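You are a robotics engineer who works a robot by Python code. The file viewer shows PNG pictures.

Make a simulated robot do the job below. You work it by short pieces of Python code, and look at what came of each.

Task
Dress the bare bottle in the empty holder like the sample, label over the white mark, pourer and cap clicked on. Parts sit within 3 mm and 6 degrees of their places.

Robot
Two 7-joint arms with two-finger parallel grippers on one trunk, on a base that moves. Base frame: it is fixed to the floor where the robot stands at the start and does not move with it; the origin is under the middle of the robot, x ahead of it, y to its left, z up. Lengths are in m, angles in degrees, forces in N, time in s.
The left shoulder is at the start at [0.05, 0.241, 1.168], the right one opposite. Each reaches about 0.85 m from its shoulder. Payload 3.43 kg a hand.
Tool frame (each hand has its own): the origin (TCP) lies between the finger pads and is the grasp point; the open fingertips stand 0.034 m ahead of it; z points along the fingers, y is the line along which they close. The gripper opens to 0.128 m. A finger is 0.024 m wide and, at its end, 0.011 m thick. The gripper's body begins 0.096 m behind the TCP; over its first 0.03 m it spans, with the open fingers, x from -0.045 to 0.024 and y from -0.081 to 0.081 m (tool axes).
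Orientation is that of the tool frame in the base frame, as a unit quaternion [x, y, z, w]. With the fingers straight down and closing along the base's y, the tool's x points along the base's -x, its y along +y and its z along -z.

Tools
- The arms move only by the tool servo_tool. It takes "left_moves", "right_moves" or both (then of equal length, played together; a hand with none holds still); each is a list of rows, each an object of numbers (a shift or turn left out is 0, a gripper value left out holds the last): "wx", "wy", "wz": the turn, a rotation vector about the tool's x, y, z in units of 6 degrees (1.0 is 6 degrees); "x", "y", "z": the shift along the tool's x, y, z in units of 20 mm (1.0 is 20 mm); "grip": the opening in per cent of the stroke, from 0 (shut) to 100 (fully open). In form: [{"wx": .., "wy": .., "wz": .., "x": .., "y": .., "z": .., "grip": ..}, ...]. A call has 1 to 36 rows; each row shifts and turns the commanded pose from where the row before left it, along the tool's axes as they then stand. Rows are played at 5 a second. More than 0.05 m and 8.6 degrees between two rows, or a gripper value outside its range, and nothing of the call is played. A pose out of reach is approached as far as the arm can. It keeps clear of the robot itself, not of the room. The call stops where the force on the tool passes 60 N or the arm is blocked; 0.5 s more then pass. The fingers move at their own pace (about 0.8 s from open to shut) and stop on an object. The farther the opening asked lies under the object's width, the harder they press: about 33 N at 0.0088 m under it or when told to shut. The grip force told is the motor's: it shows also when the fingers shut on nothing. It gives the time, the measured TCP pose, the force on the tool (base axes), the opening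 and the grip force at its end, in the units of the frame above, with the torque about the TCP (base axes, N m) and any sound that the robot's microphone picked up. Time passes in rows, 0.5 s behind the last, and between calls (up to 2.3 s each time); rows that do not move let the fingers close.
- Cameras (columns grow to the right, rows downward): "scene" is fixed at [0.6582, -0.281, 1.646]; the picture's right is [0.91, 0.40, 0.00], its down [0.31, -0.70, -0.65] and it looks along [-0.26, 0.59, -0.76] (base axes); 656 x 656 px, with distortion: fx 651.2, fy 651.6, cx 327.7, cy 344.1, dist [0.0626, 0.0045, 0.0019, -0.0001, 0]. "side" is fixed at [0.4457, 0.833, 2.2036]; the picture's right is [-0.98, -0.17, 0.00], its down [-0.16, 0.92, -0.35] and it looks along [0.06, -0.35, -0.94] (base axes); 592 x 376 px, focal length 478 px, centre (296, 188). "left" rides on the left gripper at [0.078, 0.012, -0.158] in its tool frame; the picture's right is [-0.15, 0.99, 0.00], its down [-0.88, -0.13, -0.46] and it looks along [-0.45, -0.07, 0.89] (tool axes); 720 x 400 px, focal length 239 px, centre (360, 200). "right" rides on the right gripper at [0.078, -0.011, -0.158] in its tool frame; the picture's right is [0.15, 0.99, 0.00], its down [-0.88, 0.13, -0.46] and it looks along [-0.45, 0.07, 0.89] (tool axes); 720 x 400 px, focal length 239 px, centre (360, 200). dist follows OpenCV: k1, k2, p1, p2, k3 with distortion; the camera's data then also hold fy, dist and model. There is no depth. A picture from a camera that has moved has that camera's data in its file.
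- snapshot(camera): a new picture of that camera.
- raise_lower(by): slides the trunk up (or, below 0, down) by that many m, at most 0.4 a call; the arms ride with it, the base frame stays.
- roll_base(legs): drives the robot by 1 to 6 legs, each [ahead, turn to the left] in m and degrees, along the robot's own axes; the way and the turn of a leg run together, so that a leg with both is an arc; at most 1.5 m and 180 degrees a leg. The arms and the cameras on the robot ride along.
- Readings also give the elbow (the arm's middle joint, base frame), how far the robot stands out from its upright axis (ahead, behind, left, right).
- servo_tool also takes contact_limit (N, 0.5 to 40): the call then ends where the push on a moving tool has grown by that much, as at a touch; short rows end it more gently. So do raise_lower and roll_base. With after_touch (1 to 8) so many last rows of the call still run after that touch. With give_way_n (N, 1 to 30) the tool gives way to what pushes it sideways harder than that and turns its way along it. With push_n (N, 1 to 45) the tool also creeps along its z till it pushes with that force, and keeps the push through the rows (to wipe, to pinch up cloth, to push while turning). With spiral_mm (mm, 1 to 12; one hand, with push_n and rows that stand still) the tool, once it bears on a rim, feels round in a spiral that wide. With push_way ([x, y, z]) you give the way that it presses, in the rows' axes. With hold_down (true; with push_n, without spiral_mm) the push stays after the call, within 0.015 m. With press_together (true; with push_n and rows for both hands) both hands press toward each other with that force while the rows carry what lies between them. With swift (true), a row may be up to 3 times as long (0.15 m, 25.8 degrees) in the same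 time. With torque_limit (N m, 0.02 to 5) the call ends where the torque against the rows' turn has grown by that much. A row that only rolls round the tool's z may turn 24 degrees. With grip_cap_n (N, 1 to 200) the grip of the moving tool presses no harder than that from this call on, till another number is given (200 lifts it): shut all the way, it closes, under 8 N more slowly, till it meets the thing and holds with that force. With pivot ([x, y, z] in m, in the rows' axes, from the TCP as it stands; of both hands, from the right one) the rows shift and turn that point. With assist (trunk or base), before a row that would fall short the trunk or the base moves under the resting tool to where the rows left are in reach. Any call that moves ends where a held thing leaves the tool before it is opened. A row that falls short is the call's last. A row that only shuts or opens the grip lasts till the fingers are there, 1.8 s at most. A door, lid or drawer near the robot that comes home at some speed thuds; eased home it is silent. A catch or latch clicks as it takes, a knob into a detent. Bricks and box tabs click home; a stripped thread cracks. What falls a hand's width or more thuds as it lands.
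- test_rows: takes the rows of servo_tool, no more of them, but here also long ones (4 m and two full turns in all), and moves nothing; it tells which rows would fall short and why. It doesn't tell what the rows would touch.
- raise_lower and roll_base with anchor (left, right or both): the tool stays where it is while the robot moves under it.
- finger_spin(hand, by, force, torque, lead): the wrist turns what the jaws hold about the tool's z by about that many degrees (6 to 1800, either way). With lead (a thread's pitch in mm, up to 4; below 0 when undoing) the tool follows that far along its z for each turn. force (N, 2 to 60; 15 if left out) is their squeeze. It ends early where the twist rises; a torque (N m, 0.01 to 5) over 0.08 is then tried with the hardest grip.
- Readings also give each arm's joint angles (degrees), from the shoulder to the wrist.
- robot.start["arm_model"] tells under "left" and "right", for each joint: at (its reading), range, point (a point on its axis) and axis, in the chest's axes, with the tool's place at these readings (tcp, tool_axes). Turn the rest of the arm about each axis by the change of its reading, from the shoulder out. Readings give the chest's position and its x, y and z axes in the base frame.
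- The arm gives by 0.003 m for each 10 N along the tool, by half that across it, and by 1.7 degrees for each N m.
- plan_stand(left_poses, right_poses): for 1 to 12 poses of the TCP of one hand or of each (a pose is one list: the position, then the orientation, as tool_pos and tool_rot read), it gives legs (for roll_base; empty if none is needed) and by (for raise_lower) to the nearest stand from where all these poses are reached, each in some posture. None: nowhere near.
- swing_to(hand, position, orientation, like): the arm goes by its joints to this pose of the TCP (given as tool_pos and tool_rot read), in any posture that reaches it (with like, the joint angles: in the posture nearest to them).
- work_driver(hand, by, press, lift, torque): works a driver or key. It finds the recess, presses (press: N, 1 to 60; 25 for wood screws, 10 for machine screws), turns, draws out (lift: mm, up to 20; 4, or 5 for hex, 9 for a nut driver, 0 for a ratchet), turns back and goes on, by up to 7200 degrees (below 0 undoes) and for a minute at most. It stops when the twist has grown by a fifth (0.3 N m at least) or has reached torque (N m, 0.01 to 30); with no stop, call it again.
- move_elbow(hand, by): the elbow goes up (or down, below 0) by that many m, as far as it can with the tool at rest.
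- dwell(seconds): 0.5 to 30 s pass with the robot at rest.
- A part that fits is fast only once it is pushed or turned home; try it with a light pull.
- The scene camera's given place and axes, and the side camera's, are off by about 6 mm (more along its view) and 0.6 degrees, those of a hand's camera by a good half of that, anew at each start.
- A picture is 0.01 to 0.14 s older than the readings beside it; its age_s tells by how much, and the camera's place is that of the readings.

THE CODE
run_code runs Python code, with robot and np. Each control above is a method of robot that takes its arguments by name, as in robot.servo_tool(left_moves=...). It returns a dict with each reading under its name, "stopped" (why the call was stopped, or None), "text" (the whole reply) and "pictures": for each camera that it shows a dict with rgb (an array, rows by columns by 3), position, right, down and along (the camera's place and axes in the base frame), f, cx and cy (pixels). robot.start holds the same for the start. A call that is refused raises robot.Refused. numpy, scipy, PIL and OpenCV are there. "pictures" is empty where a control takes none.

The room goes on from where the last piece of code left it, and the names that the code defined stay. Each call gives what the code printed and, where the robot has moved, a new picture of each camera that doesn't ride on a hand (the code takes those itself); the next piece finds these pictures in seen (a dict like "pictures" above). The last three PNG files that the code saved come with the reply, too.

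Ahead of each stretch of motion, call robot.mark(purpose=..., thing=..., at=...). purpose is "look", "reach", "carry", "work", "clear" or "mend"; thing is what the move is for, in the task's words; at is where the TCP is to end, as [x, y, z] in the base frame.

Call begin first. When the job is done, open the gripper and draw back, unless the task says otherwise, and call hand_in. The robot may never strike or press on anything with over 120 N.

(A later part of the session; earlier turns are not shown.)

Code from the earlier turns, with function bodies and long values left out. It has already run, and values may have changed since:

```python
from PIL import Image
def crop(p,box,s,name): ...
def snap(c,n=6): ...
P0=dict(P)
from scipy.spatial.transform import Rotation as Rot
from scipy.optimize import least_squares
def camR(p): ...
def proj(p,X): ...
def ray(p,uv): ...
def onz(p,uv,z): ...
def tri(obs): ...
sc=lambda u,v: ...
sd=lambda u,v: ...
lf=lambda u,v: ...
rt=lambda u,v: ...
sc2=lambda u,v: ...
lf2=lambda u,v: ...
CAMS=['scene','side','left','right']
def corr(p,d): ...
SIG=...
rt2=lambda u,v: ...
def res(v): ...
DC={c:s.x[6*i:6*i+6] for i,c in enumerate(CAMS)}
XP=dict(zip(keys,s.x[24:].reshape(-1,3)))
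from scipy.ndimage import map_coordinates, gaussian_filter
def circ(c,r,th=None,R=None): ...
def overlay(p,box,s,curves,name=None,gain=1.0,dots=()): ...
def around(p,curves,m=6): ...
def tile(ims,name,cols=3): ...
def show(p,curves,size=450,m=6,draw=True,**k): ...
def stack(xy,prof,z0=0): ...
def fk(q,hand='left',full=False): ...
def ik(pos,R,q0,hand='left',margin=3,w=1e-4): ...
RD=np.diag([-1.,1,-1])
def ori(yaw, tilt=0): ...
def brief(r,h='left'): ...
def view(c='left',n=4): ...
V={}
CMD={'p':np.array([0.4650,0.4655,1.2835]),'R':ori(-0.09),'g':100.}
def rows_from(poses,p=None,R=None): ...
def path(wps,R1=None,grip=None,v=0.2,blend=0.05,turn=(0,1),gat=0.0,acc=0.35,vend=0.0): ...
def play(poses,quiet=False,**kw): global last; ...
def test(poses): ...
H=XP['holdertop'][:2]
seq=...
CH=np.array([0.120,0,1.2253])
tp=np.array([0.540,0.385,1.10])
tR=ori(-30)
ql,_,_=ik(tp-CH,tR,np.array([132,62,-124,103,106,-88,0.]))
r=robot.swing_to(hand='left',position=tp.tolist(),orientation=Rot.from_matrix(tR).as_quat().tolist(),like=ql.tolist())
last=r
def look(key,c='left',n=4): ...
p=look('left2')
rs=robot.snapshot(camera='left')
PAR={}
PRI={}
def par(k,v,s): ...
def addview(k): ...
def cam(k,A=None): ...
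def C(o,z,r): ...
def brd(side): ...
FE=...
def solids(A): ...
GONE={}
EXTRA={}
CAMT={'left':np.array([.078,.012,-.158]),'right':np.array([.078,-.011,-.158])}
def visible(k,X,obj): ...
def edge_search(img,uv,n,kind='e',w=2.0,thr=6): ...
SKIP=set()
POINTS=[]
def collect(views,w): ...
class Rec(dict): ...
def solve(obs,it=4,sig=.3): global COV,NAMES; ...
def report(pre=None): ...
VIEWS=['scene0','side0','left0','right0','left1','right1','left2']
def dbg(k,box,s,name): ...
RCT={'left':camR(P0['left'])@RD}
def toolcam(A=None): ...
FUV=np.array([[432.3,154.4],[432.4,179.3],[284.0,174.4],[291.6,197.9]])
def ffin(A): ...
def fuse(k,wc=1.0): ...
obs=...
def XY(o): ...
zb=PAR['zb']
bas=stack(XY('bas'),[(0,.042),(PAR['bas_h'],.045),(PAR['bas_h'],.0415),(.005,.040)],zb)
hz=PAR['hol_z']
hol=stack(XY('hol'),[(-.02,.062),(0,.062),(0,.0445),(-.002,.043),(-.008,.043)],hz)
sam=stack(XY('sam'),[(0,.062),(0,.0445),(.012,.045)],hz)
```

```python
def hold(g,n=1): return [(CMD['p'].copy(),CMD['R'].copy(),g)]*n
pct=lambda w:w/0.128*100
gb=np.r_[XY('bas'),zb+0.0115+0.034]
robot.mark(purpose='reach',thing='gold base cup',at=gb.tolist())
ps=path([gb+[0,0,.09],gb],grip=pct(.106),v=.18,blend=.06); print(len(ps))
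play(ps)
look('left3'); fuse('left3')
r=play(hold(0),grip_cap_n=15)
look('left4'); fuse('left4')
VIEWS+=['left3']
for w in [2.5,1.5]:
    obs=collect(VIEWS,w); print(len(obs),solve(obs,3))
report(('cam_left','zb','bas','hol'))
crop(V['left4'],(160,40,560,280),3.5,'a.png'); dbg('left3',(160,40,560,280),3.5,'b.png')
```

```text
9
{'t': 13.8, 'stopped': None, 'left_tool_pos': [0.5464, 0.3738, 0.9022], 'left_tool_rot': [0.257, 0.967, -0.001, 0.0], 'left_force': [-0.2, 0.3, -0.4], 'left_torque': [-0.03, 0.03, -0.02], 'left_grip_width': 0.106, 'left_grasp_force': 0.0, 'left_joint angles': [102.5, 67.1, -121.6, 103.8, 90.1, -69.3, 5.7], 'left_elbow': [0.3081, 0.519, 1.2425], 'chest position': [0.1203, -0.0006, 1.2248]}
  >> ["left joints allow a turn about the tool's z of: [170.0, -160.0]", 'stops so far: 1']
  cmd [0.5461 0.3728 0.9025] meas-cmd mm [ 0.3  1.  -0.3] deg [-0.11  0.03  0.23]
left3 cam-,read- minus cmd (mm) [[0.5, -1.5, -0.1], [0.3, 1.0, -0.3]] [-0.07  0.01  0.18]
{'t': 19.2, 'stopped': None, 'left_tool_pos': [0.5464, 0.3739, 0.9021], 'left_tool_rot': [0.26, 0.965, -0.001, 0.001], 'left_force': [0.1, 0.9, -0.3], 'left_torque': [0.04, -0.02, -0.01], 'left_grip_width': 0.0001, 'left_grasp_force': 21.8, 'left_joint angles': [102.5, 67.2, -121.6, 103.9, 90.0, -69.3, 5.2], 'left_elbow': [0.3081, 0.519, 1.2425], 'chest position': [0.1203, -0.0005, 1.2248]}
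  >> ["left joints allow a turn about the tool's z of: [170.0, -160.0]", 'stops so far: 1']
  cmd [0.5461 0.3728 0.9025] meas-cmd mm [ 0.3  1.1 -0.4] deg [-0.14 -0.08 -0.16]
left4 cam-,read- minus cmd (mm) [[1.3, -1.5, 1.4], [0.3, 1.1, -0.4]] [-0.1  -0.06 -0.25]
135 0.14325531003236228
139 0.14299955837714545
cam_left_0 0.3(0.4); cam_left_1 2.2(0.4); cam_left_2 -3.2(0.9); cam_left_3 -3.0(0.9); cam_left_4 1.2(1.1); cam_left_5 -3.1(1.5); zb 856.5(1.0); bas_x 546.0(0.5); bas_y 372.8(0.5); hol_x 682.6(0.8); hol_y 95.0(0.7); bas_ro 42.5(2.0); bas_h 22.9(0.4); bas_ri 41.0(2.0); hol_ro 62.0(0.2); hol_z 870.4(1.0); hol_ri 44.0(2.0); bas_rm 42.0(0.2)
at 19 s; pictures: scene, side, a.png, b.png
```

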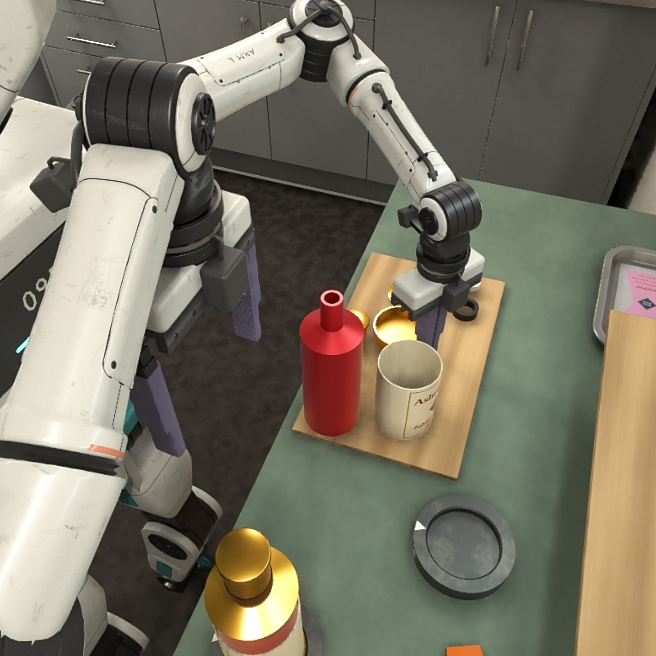

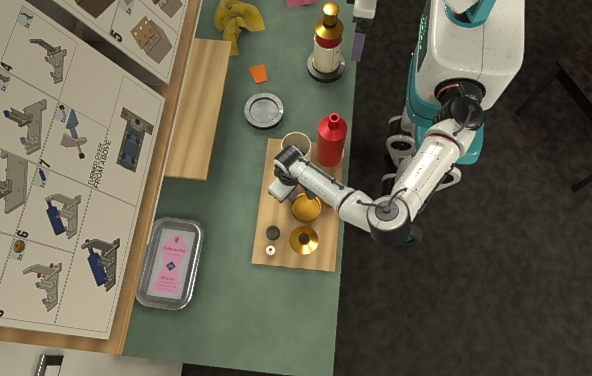

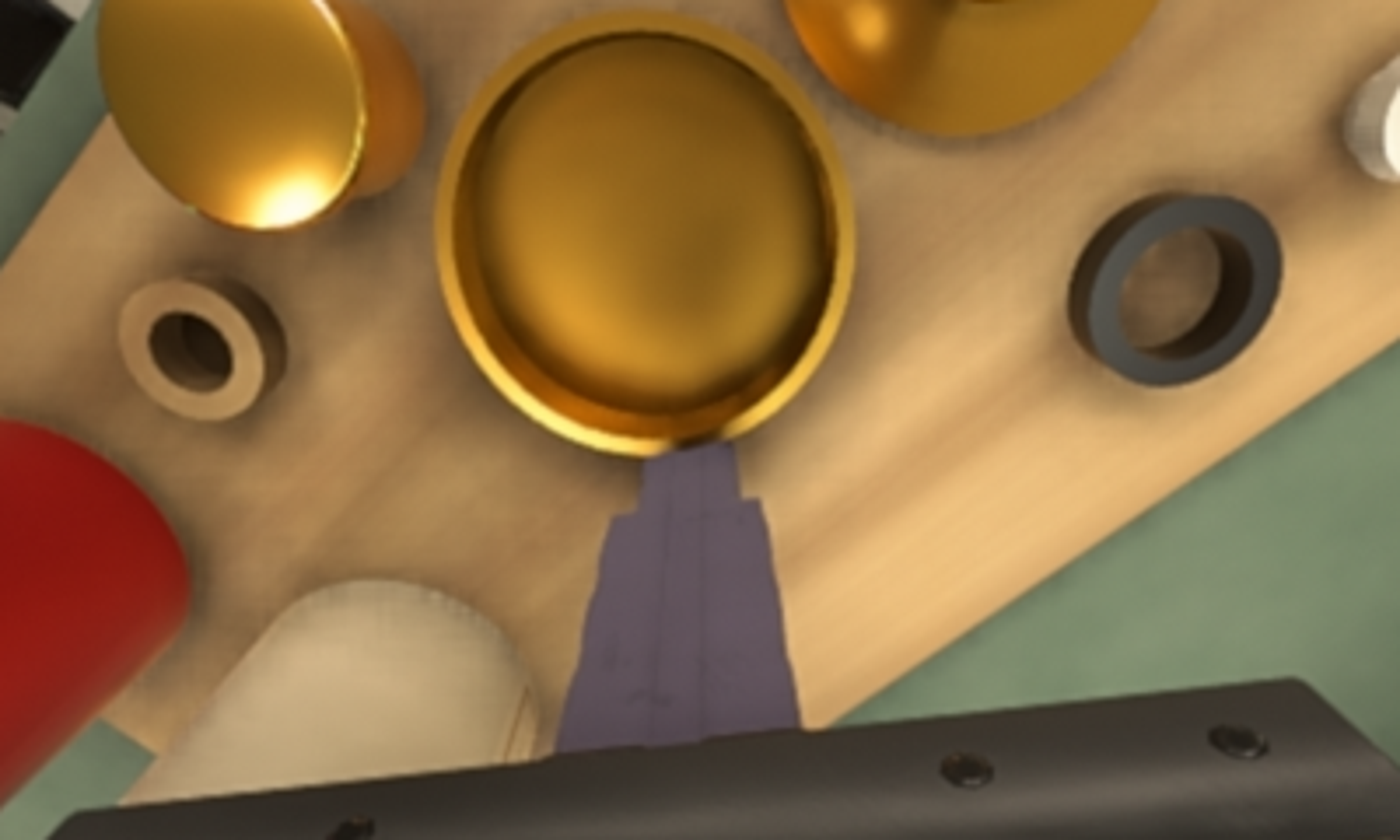

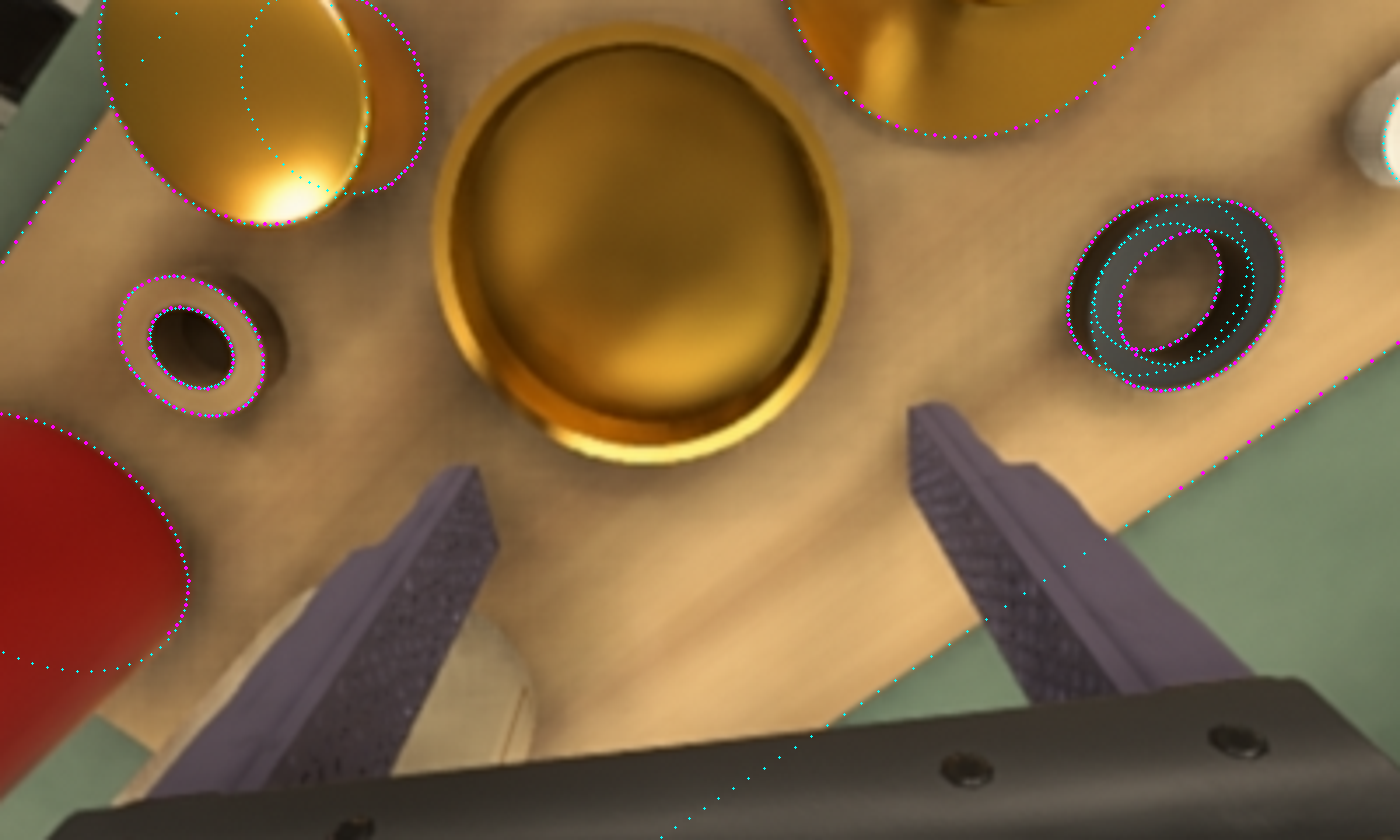

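```python
def fitc(items,x0,ws=(4,2,1.5,1.2),thr=5,prior=None,ret=False):
    # items: (camera, fn(x,th)->3D, th, kind); fits x to edges
    x=np.array(x0,float)
    for w in ws:
        O=[]
        for p,f,th,kind in items:
            uv=proj(p,f(x,th)); t2=proj(p,f(x,th+1e-3))-uv; n=np.stack([-t2[:,1],t2[:,0]],1); n/=np.linalg.norm(n,axis=1)[:,None]
            e,ok=edge_search(p['rgbf'],uv,n,kind,w,thr); O.append((p,f,th[ok],e[ok],n[ok]))
        def rs(x):
            r=[((proj(p,f(x,th))-e)*n).sum(1) for p,f,th,e,n in O if len(th)]
            if prior is not None: r.append((x-np.array(x0))/np.array(prior)*0.3)
            return np.concatenate(r)
        s=least_squares(rs,x,loss='cauchy',f_scale=max(.3,w/5),x_scale=1e-3); x=s.x
    print('fit',(x*1000).round(2),'n',[len(o[2]) for o in O],'med px',np.median(abs(s.fun)).round(2))
    return (x,[o[3] for o in O]) if ret else x
TH=np.linspace(0,2*np.pi,90,endpoint=False)
arc=lambda a,b,n=40:np.radians(np.linspace(a,b,n))
GONE['left3']={'bas'};GONE['left4']={'bas'}
for k in ['left3','left4']: EXTRA[k]=[(.499,.40,.85,.885,.049)]
VIEWS+=['left4']
for w in [2.5,1.5]:
    obs=collect(VIEWS,w); solve(obs,3)
zb=PAR['zb']; p=cam('left4')
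c0=onz(p,(160+645/3.5,40+233/3.5),zb+.022); print(c0)
x,E=fitc([(p,lambda x,th:circ([x[0],x[1],zb+.022],x[2],th),TH,'e'),(p,lambda x,th:circ([x[0],x[1],zb+.022],x[3],th),TH,'e')],[*c0[:2],.0443,.0405],ws=(2,1.5,1.2),ret=True)
CUP2=x[:2]
overlay(p,(260,30,430,190),6,[],'a.png',dots=E)
s2=snap('scene'); d=np.abs(s2['rgbf']-P0['scene']['rgbf']).max(-1)
Image.fromarray(np.clip(d*4,0,255).astype(np.uint8)).save('b.png')
```

```text
[0.49411878 0.40107339 0.87854943]
fit [494.16 401.59  44.91  39.51] n [38, 41] med px 0.44
at 19 s; pictures: a.png, b.png
```

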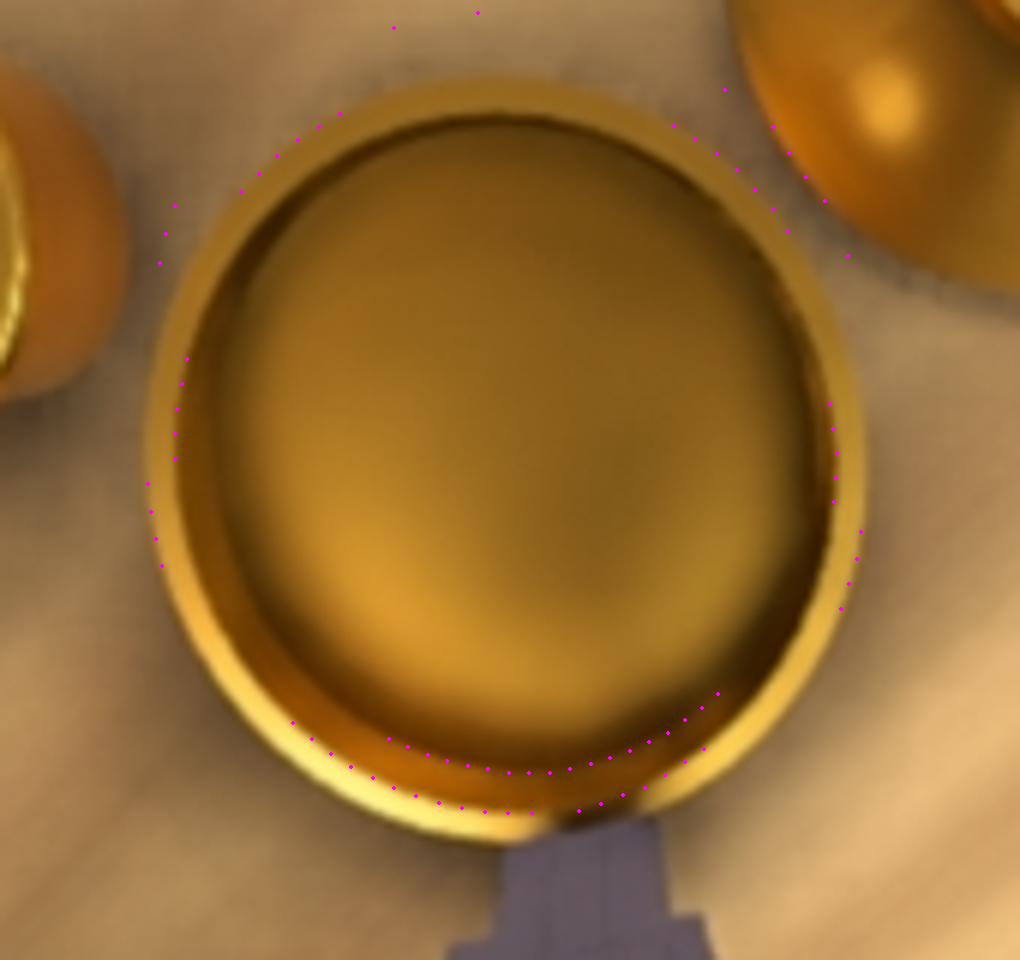

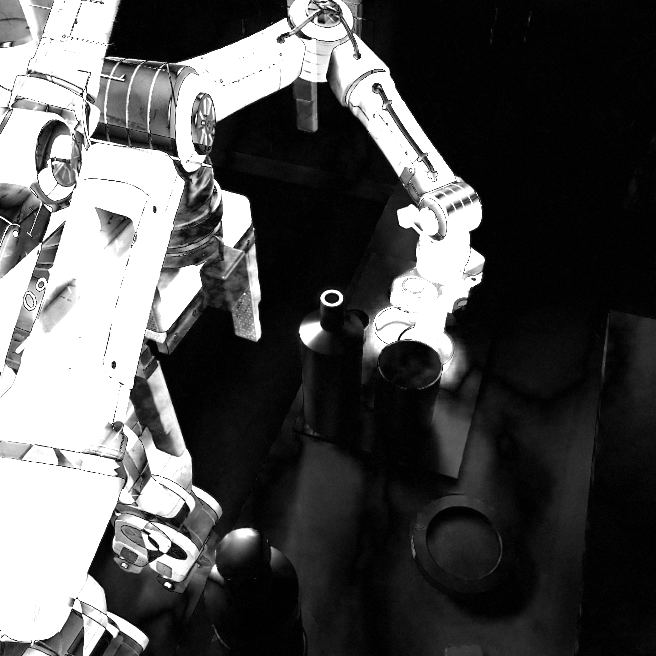

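```python
def cfit(p,uvs,z):
    X=np.array([onz(p,uv,z)[:2] for uv in uvs]); A=np.c_[2*X,np.ones(len(X))]
    s=np.linalg.lstsq(A,(X**2).sum(1),rcond=None)[0]; return np.r_[s[:2],np.sqrt(s[2]+s[:2]@s[:2])]
c0=cfit(p,[(260+u/6,30+v/6) for u,v in [(495,76),(145,460),(867,460),(480,842)]],zb+.022); print(c0)
x,E=fitc([(p,lambda x,th:circ([x[0],x[1],zb+.022],x[2],th),TH,'e'),(p,lambda x,th:circ([x[0],x[1],zb+.022],x[3],th),TH,'e')],[*c0,c0[2]-.0035],ws=(2,1.5,1.2),ret=True)
CUP2=x[:2]
overlay(p,(260,30,430,190),5,[],'a.png',dots=E)
for yaw in [-30,-26,-22,-18]:
    R=ori(yaw); F=np.array([[a,s*b,0] for a in np.linspace(-.012,.012,5) for b in(.051,.063) for s in(1,-1)])@R.T
    F=F[:,:2]+CUP2
    print(yaw,{o:round(np.linalg.norm(F-XY(o),axis=1).min()*1000,1) for o in['cap','sho','cork']})
```

```text
[0.49818147 0.39788185 0.04414297]
fit [497.84 398.1   43.91  40.32] n [90, 89] med px 0.17
-30 {'cap': np.float64(27.5), 'sho': np.float64(44.5), 'cork': np.float64(45.6)}
-26 {'cap': np.float64(31.9), 'sho': np.float64(40.7), 'cork': np.float64(45.8)}
-22 {'cap': np.float64(36.4), 'sho': np.float64(37.2), 'cork': np.float64(45.5)}
-18 {'cap': np.float64(40.0), 'sho': np.float64(34.2), 'cork': np.float64(44.8)}
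at 19 s; pictures: a.png
```

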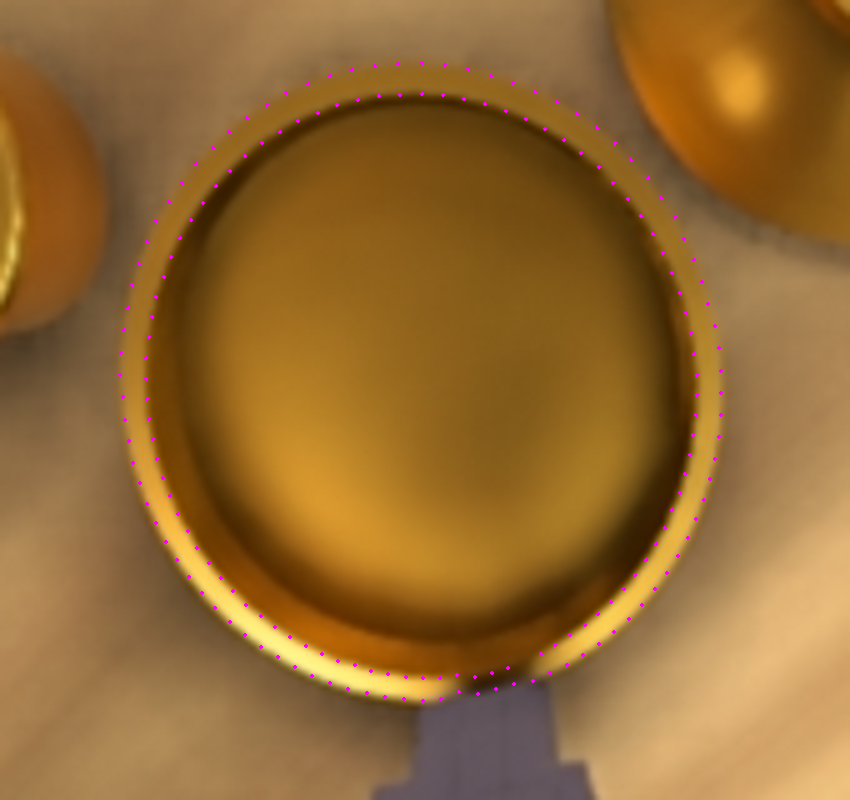

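```python
gb=np.r_[CUP2,0.9022]
robot.mark(purpose='mend',thing='gold base cup',at=gb.tolist())
play(hold(pct(.103))+path([gb],ori(-27),v=.08))
look('left5'); fuse('left5'); GONE['left5']={'bas'}; EXTRA['left5']=EXTRA['left4']
p=cam('left5')
def cupfit(p,c,z,yaw):
    ths=np.r_[arc(yaw-65,yaw+65),arc(yaw+115,yaw+245)]
    return fitc([(p,lambda x,th:circ([x[0],x[1],z],x[2],th),ths,'e'),(p,lambda x,th:circ([x[0],x[1],z],x[3],th),ths,'e')],[*c,.0439,.0403],ws=(2,1.5,1.2),ret=True)
x,E=cupfit(p,CUP2,zb+.022,-27)
if np.linalg.norm(x[:2]-CUP2)<.002 and min(map(len,E))>60:
    play(hold(0),grip_cap_n=15); look('left6'); fuse('left6',.3); p=cam('left6')
    x,E=cupfit(p,CUP2,zb+.022,-27)
overlay(p,(160,40,560,280),3.5,[],'a.png',dots=E)
```

```text
{'t': 21.6, 'stopped': None, 'left_tool_pos': [0.4976, 0.3992, 0.901], 'left_tool_rot': [0.234, 0.972, 0.0, 0.002], 'left_force': [0.2, 0.1, 0.3], 'left_torque': [-0.01, 0.01, -0.03], 'left_grip_width': 0.1034, 'left_grasp_force': 0.0, 'left_joint angles': [103.6, 78.6, -121.8, 112.4, 85.2, -71.6, 6.8], 'left_elbow': [0.25, 0.54, 1.2339], 'chest position': [0.1203, -0.0005, 1.2248]}
  >> ["left joints allow a turn about the tool's z of: [180.0, -160.0]", 'stops so far: 1']
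  cmd [0.4978 0.3981 0.9022] meas-cmd mm [-0.2  1.1 -1.2] deg [-0.05 -0.22 -0.07]
left5 cam-,read- minus cmd (mm) [[-1.0, -1.2, 0.3], [-0.2, 1.1, -1.2]] [-0.03 -0.23 -0.22]
fit [496.94 398.15  43.83  40.08] n [78, 80] med px 0.2
{'t': 23.1, 'stopped': None, 'left_tool_pos': [0.4977, 0.3992, 0.9006], 'left_tool_rot': [0.234, 0.972, 0.0, 0.002], 'left_force': [0.4, 0.6, 0.3], 'left_torque': [-0.01, 0.02, 0.0], 'left_grip_width': 0.0874, 'left_grasp_force': 12.6, 'left_joint angles': [103.5, 78.6, -121.8, 112.4, 85.2, -71.6, 6.8], 'left_elbow': [0.2538, 0.5416, 1.2334], 'chest position': [0.1203, -0.0005, 1.2248]}
  >> ["left joints allow a turn about the tool's z of: [180.0, -160.0]", 'stops so far: 1']
  cmd [0.4978 0.3981 0.9022] meas-cmd mm [-0.1  1.1 -1.6] deg [-0.05 -0.22 -0.07]
left6 cam-,read- minus cmd (mm) [[-0.9, -1.2, -0.2], [-0.1, 1.1, -1.6]] [ 0.   -0.22 -0.21]
fit [496.98 398.32  43.79  40.07] n [78, 73] med px 0.21
at 23 s; pictures: scene, side, a.png
```

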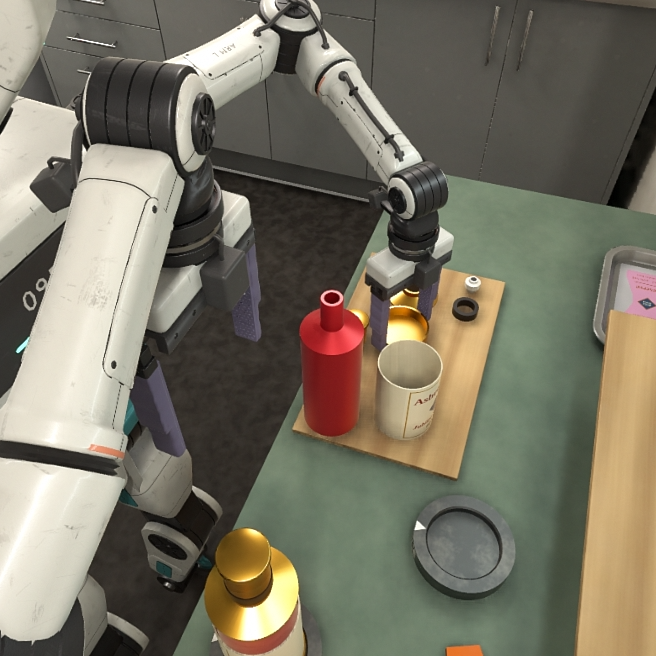

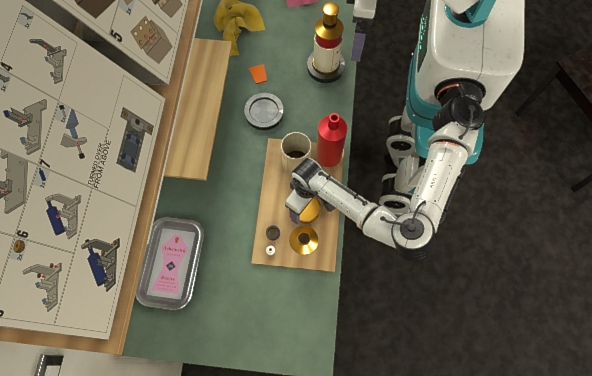

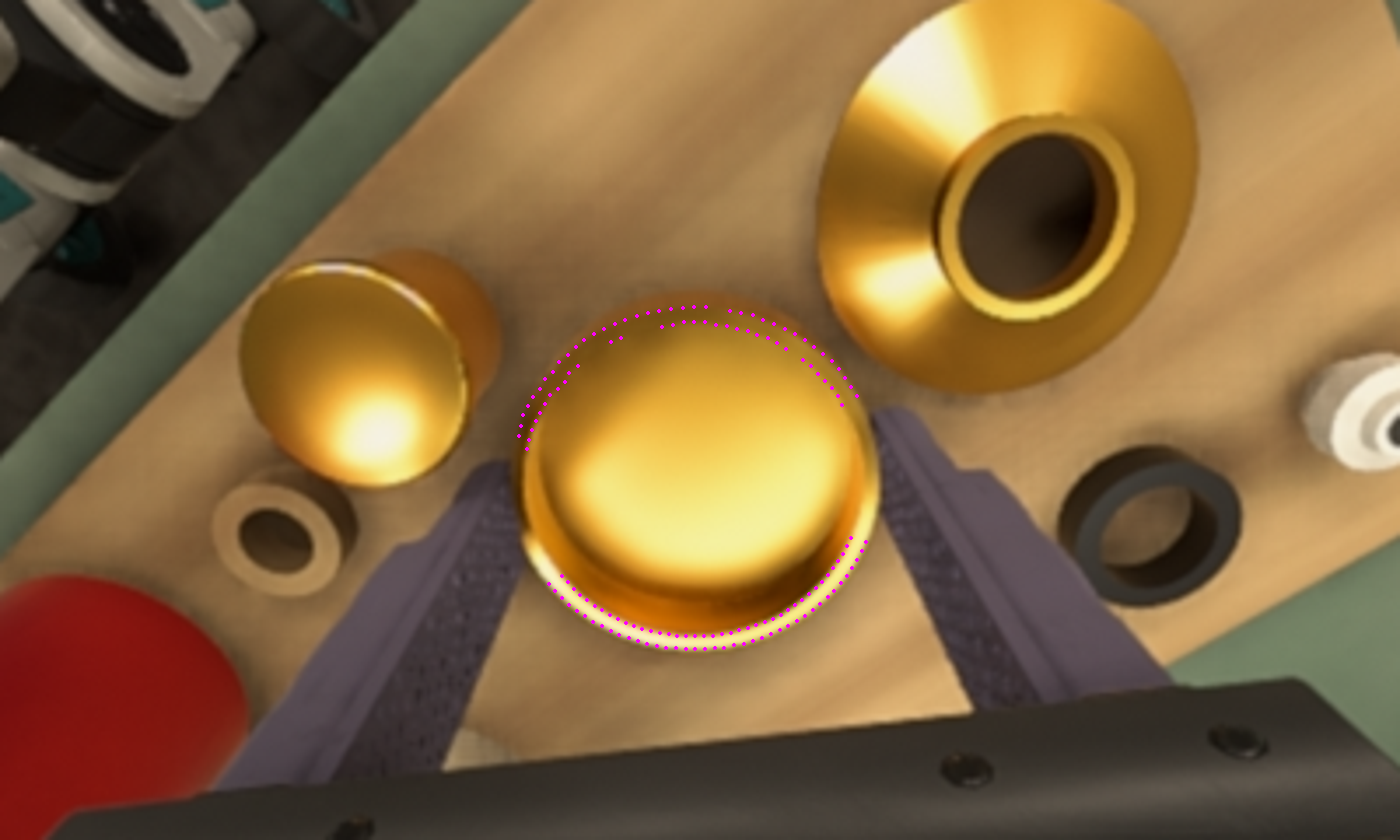

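```python
def refit(ws=(2.5,1.5)):
    global obs,zb
    for w in ws:
        obs=collect(VIEWS,w); m=solve(obs,2)
    zb=PAR['zb']; return m
def tool_of(k):
    p=cam(k); t=toolcam(); R=camR(p).T@camR(t); return p['position']-R@t['position'],R
def tcam(k):
    t=toolcam(); t['rgb']=V[k]['rgb']; t['rgbf']=V[k]['rgbf']; return t
GONE['left6']={'bas'}; EXTRA['left6']=EXTRA['left4']; VIEWS+=['left6']; refit()
x,E=cupfit(cam('left6'),CUP2,zb+.022,-27)
tp,tR=tool_of('left6'); OFF=tR.T@(np.r_[x[:2],zb]-tp); print('tool',tp.round(4),'cup bottom in tool',OFF.round(4))
hz=PAR['hol_z']; Rp=ori(-15)
goal=np.r_[XY('hol'),hz-.008]-Rp@OFF
robot.mark(purpose='carry',thing='gold base cup',at=goal.tolist())
ps=path([CMD['p']+[0,0,.06],[.545,.37,1.055],[.655,.15,1.055],goal+[0,0,.09],goal+[0,0,.028]],Rp,v=.22,blend=[.03,.06,.06,.04],turn=(.15,.85)); print(len(ps))
play(ps)
look('left7'); fuse('left7'); GONE['left7']={'bas'}
c=CMD['p']; EXTRA['left7']=[(c[0],c[1],c[2]-.048,c[2]-.02,.047)]
crop(V['left7'],(0,0,720,400),2,'a.png')
overlay(cam('left7'),(270,90,450,240),7,stack(XY('hol'),[(0,.062),(0,.046),(-.002,.0444)],hz),'b.png')
```

```text
fit [497.77 398.49  43.97  40.24] n [78, 73] med px 0.21
tool [0.4979 0.3983 0.9019] cup bottom in tool [0.0004 0.     0.0455]
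16
{'t': 26.7, 'stopped': None, 'left_tool_pos': [0.6835, 0.0948, 0.9353], 'left_tool_rot': [0.13, 0.991, 0.002, -0.001], 'left_force': [0.0, 0.1, -1.9], 'left_torque': [0.01, -0.01, 0.01], 'left_grip_width': 0.0874, 'left_grasp_force': 13.0, 'left_joint angles': [94.7, 14.1, -109.8, 64.5, 102.5, -75.5, 33.1], 'left_elbow': [0.473, 0.2988, 1.2456], 'chest position': [0.1203, -0.001, 1.2266]}
  >> ["left joints allow a turn about the tool's z of: [200.0, -140.0]", 'stops so far: 1']
  cmd [0.6828 0.0947 0.9359] meas-cmd mm [ 0.7  0.1 -0.6] deg [0.24 0.08 0.05]
left7 cam-,read- minus cmd (mm) [[2.0, -0.5, 0.9], [0.7, 0.1, -0.6]] [ 0.14  0.2  -0.07]
at 27 s; pictures: scene, side, a.png, b.png
```

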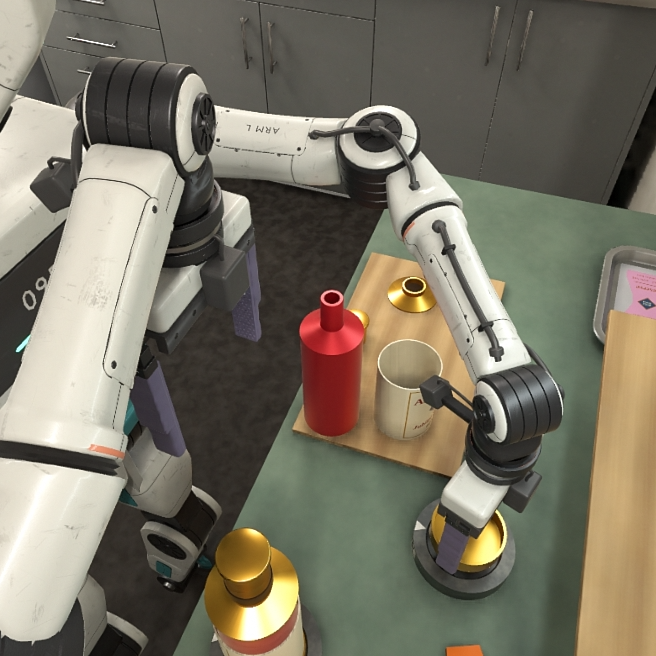

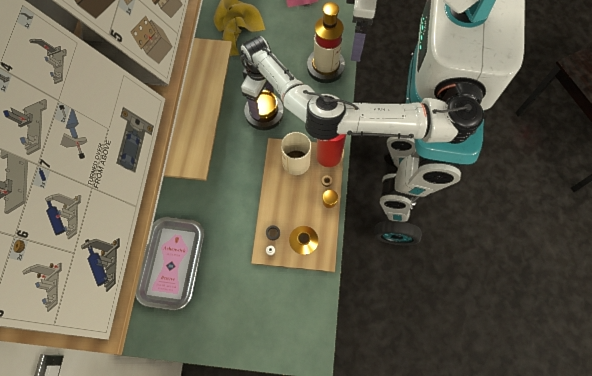

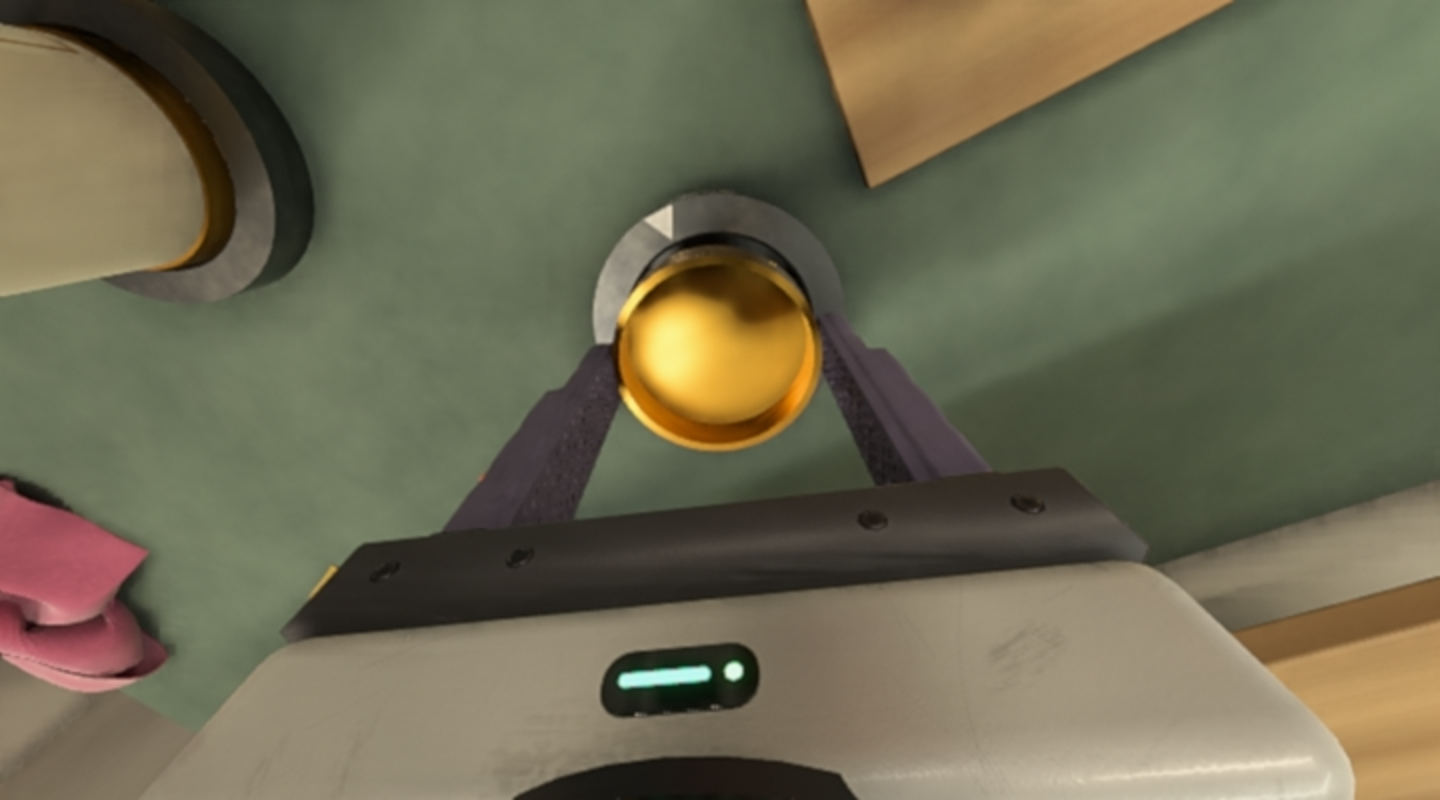

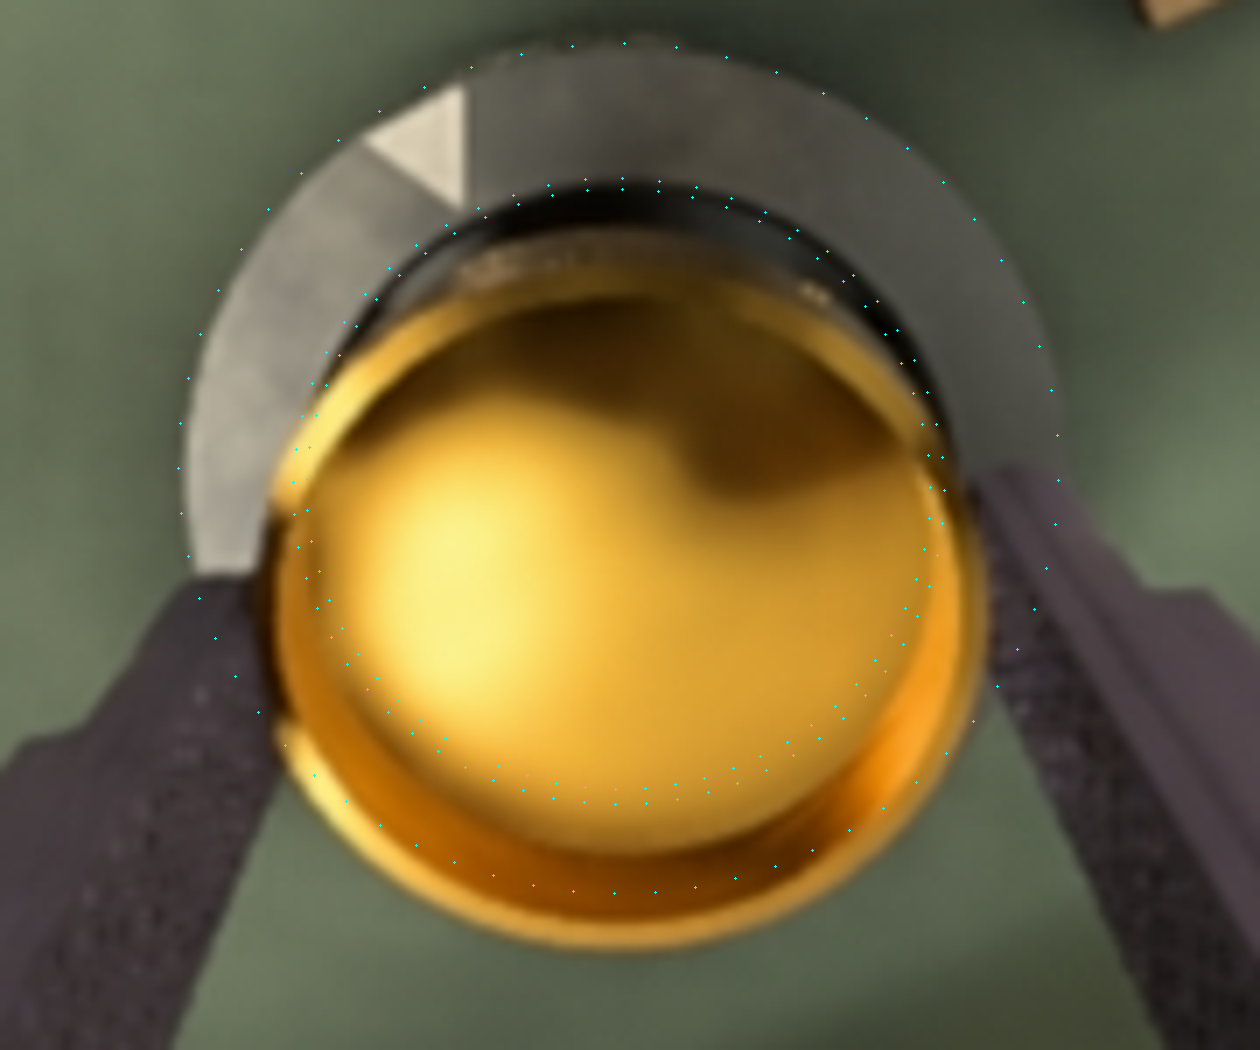

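```python
par('hol_ri',.046,.002); FE['hol_i']=('hol',C('hol',['hol_z'],'hol_ri'),'near','e')
for k in VIEWS: SKIP.add((k,'hol_i'))
VIEWS+=['left7']; refit(); report(('cam_left','zb','hol'))
hz=PAR['hol_z']; p=cam('left7')
M=np.array([onz(p,(270+u/7,90+v/7),hz)[:2] for u,v in [(465,82),(362,141),(466,213)]])-XY('hol')
print('mark headings',np.degrees(np.arctan2(M[:,1],M[:,0]))%360)
tp,tR=tool_of('left7'); cur=tp+tR@OFF; d=np.r_[XY('hol'),hz-.008]-cur; print('to go',d.round(4))
goal=CMD['p']+d
ps=path([goal+[0,0,.018],goal+[0,0,.009]],v=.03,vend=.015)+[(goal+[0,0,z],CMD['R'],None) for z in np.arange(.007,-.0031,-.002)]
r=play(ps,contact_limit=4); print('goal',goal.round(4))
look('left8'); fuse('left8',0)
crop(V['left8'],(270,90,450,240),6,'a.png')
```

```text
cam_left_0 0.3(0.4); cam_left_1 2.1(0.4); cam_left_2 -3.4(0.9); cam_left_3 -2.9(0.8); cam_left_4 1.5(0.9); cam_left_5 -4.7(1.2); zb 856.6(0.9); hol_x 682.9(0.6); hol_y 95.4(0.5); hol_ro 62.0(0.1); hol_z 870.6(1.0); hol_ri 46.5(0.2)
mark headings [176.27839699 190.42682184 183.29741853]
to go [ 0.0002  0.0009 -0.0275]
{'t': 29.5, 'stopped': "stopped in row 10 (left hand): the force on the tool changed by as much as was asked; the commanded pose now lies on the row's line, as far along as the tool got", 'left_tool_pos': [0.6844, 0.0959, 0.908], 'left_tool_rot': [0.13, 0.991, 0.001, 0.0], 'left_force': [0.9, 0.5, 0.1], 'left_torque': [-0.04, -0.02, -0.01], 'left_grip_width': 0.0874, 'left_grasp_force': 12.2, 'left_joint angles': [92.4, 13.6, -111.6, 63.6, 101.9, -72.4, 32.8], 'left_elbow': [0.4753, 0.2964, 1.233], 'chest position': [0.1202, -0.0011, 1.2266]}
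  >> ["left joints allow a turn about the tool's z of: [200.0, -140.0]", 'stops so far: 1', "stopped in row 10 (left hand): the force on the tool changed by as much as was asked; the commanded pose now lies on the row's line, as far along as the tool got"]
  cmd [0.6844 0.0959 0.908 ] meas-cmd mm [0. 0. 0.] deg [0. 0. 0.]
goal [0.683  0.0956 0.9083]
left8 cam-,read- minus cmd (mm) [[-1.0, -1.9, -0.0], [0.0, 0.0, 0.0]] [-0.15  0.11 -0.13]
at 29 s; pictures: scene, side, a.png
```

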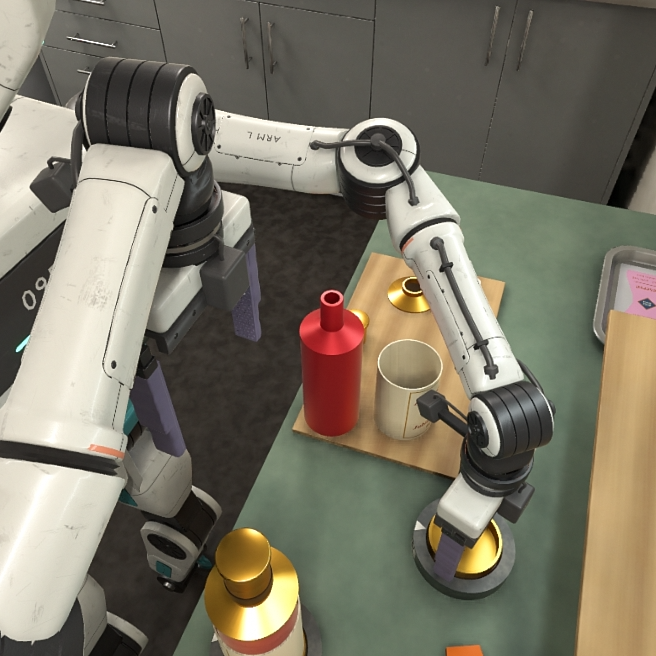

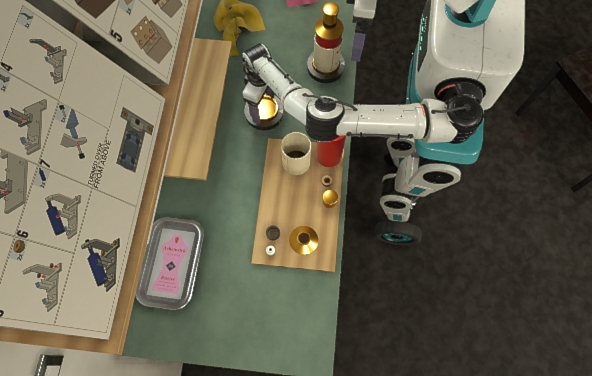

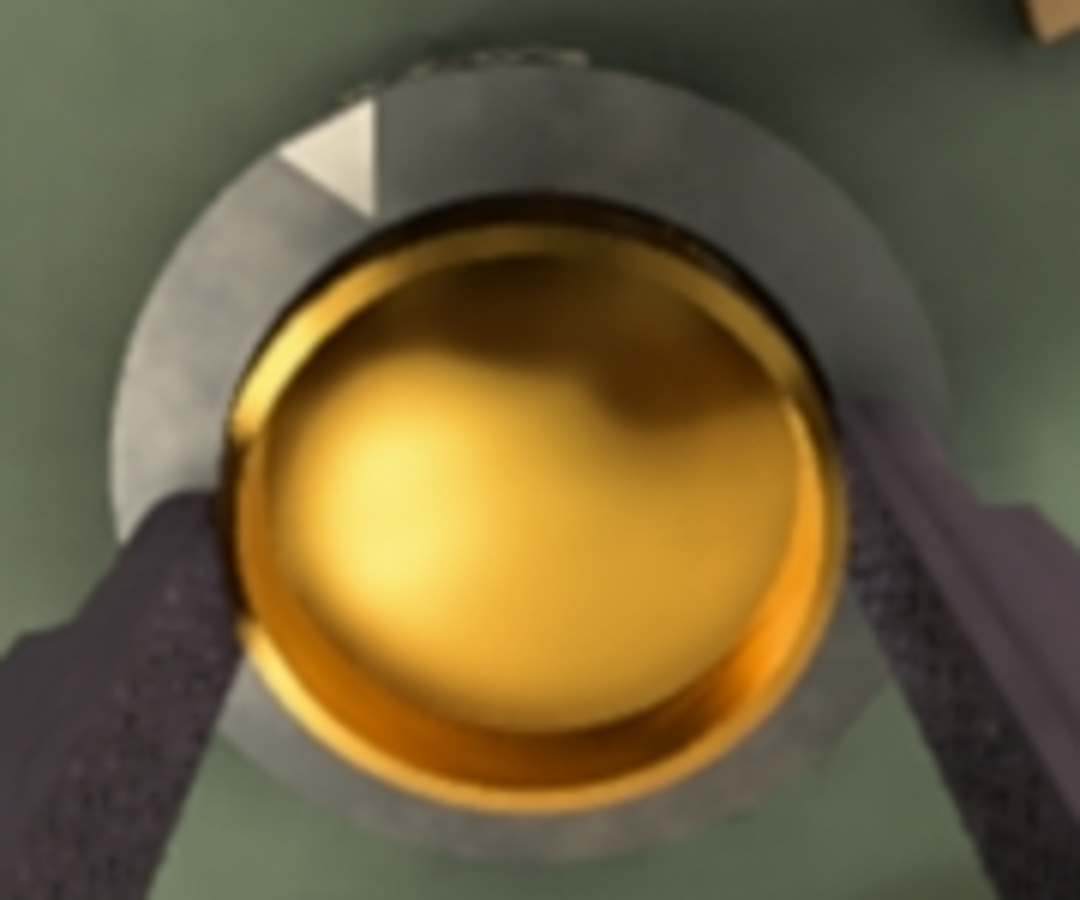

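```python
CMD['p']=goal.copy(); CMD['p'][2]=.9079; CMD['R']=Rp
robot.mark(purpose='clear',thing='gold base cup',at=(CMD['p']+[0,0,.06]).tolist())
play(hold(pct(.104)),quiet=True)
gb=np.r_[XY('bot'),zb+PAR['bot_h']-.036+.034]
robot.mark(purpose='reach',thing='bare bottle',at=gb.tolist())
ps=path([CMD['p']+[0,0,.08],[.60,.14,1.14],gb+[0,0,.065],gb],ori(0),grip=pct(.06),gat=.15,v=.22,blend=[.04,.07,.035],turn=(.1,.8)); print(len(ps))
play(ps)
look('left9'); fuse('left9'); GONE['left9']={'bas'}; EXTRA['left9']=[(*XY('hol'),.86,.888,.047)]
p=cam('left9')
x,E=fitc([(p,lambda x,th:circ([x[0],x[1],zb+PAR['bot_h']],x[2],th),TH,'e')],[*XY('bot'),.009],ws=(3,1.5,1.2),ret=True); print(XY('bot'))
overlay(p,(0,0,720,400),2,[],'a.png',dots=E)
s2=view('scene'); overlay(cam(s2),(405,485,525,605),7,stack(XY('hol'),[(.014,.0439),(.014,.0403)],hz),'b.png')
```

```text
15
{'t': 33.3, 'stopped': None, 'left_tool_pos': [0.4544, 0.2136, 1.0947], 'left_tool_rot': [-0.001, 1.0, 0.0, 0.001], 'left_force': [0.7, -0.1, 0.5], 'left_torque': [-0.01, -0.01, 0.0], 'left_grip_width': 0.0605, 'left_grasp_force': 0.0, 'left_joint angles': [123.3, 56.3, -104.7, 128.2, 112.3, -89.6, 69.6], 'left_elbow': [0.3314, 0.4877, 1.3238], 'chest position': [0.1203, -0.0011, 1.2268]}
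  >> ["left joints allow a turn about the tool's z of: [240.0, -110.0]", 'stops so far: 1']
  cmd [0.4556 0.2137 1.0959] meas-cmd mm [-1.2 -0.1 -1.2] deg [-0.   -0.11  0.11]
left9 cam-,read- minus cmd (mm) [[-1.4, -2.6, -0.6], [-1.2, -0.1, -1.2]] [ 0.07 -0.06  0.  ]
fit [457.3  213.61   9.18] n [90] med px 0.03
[0.45557175 0.21367352]
at 33 s; pictures: scene, side, a.png, b.png
```

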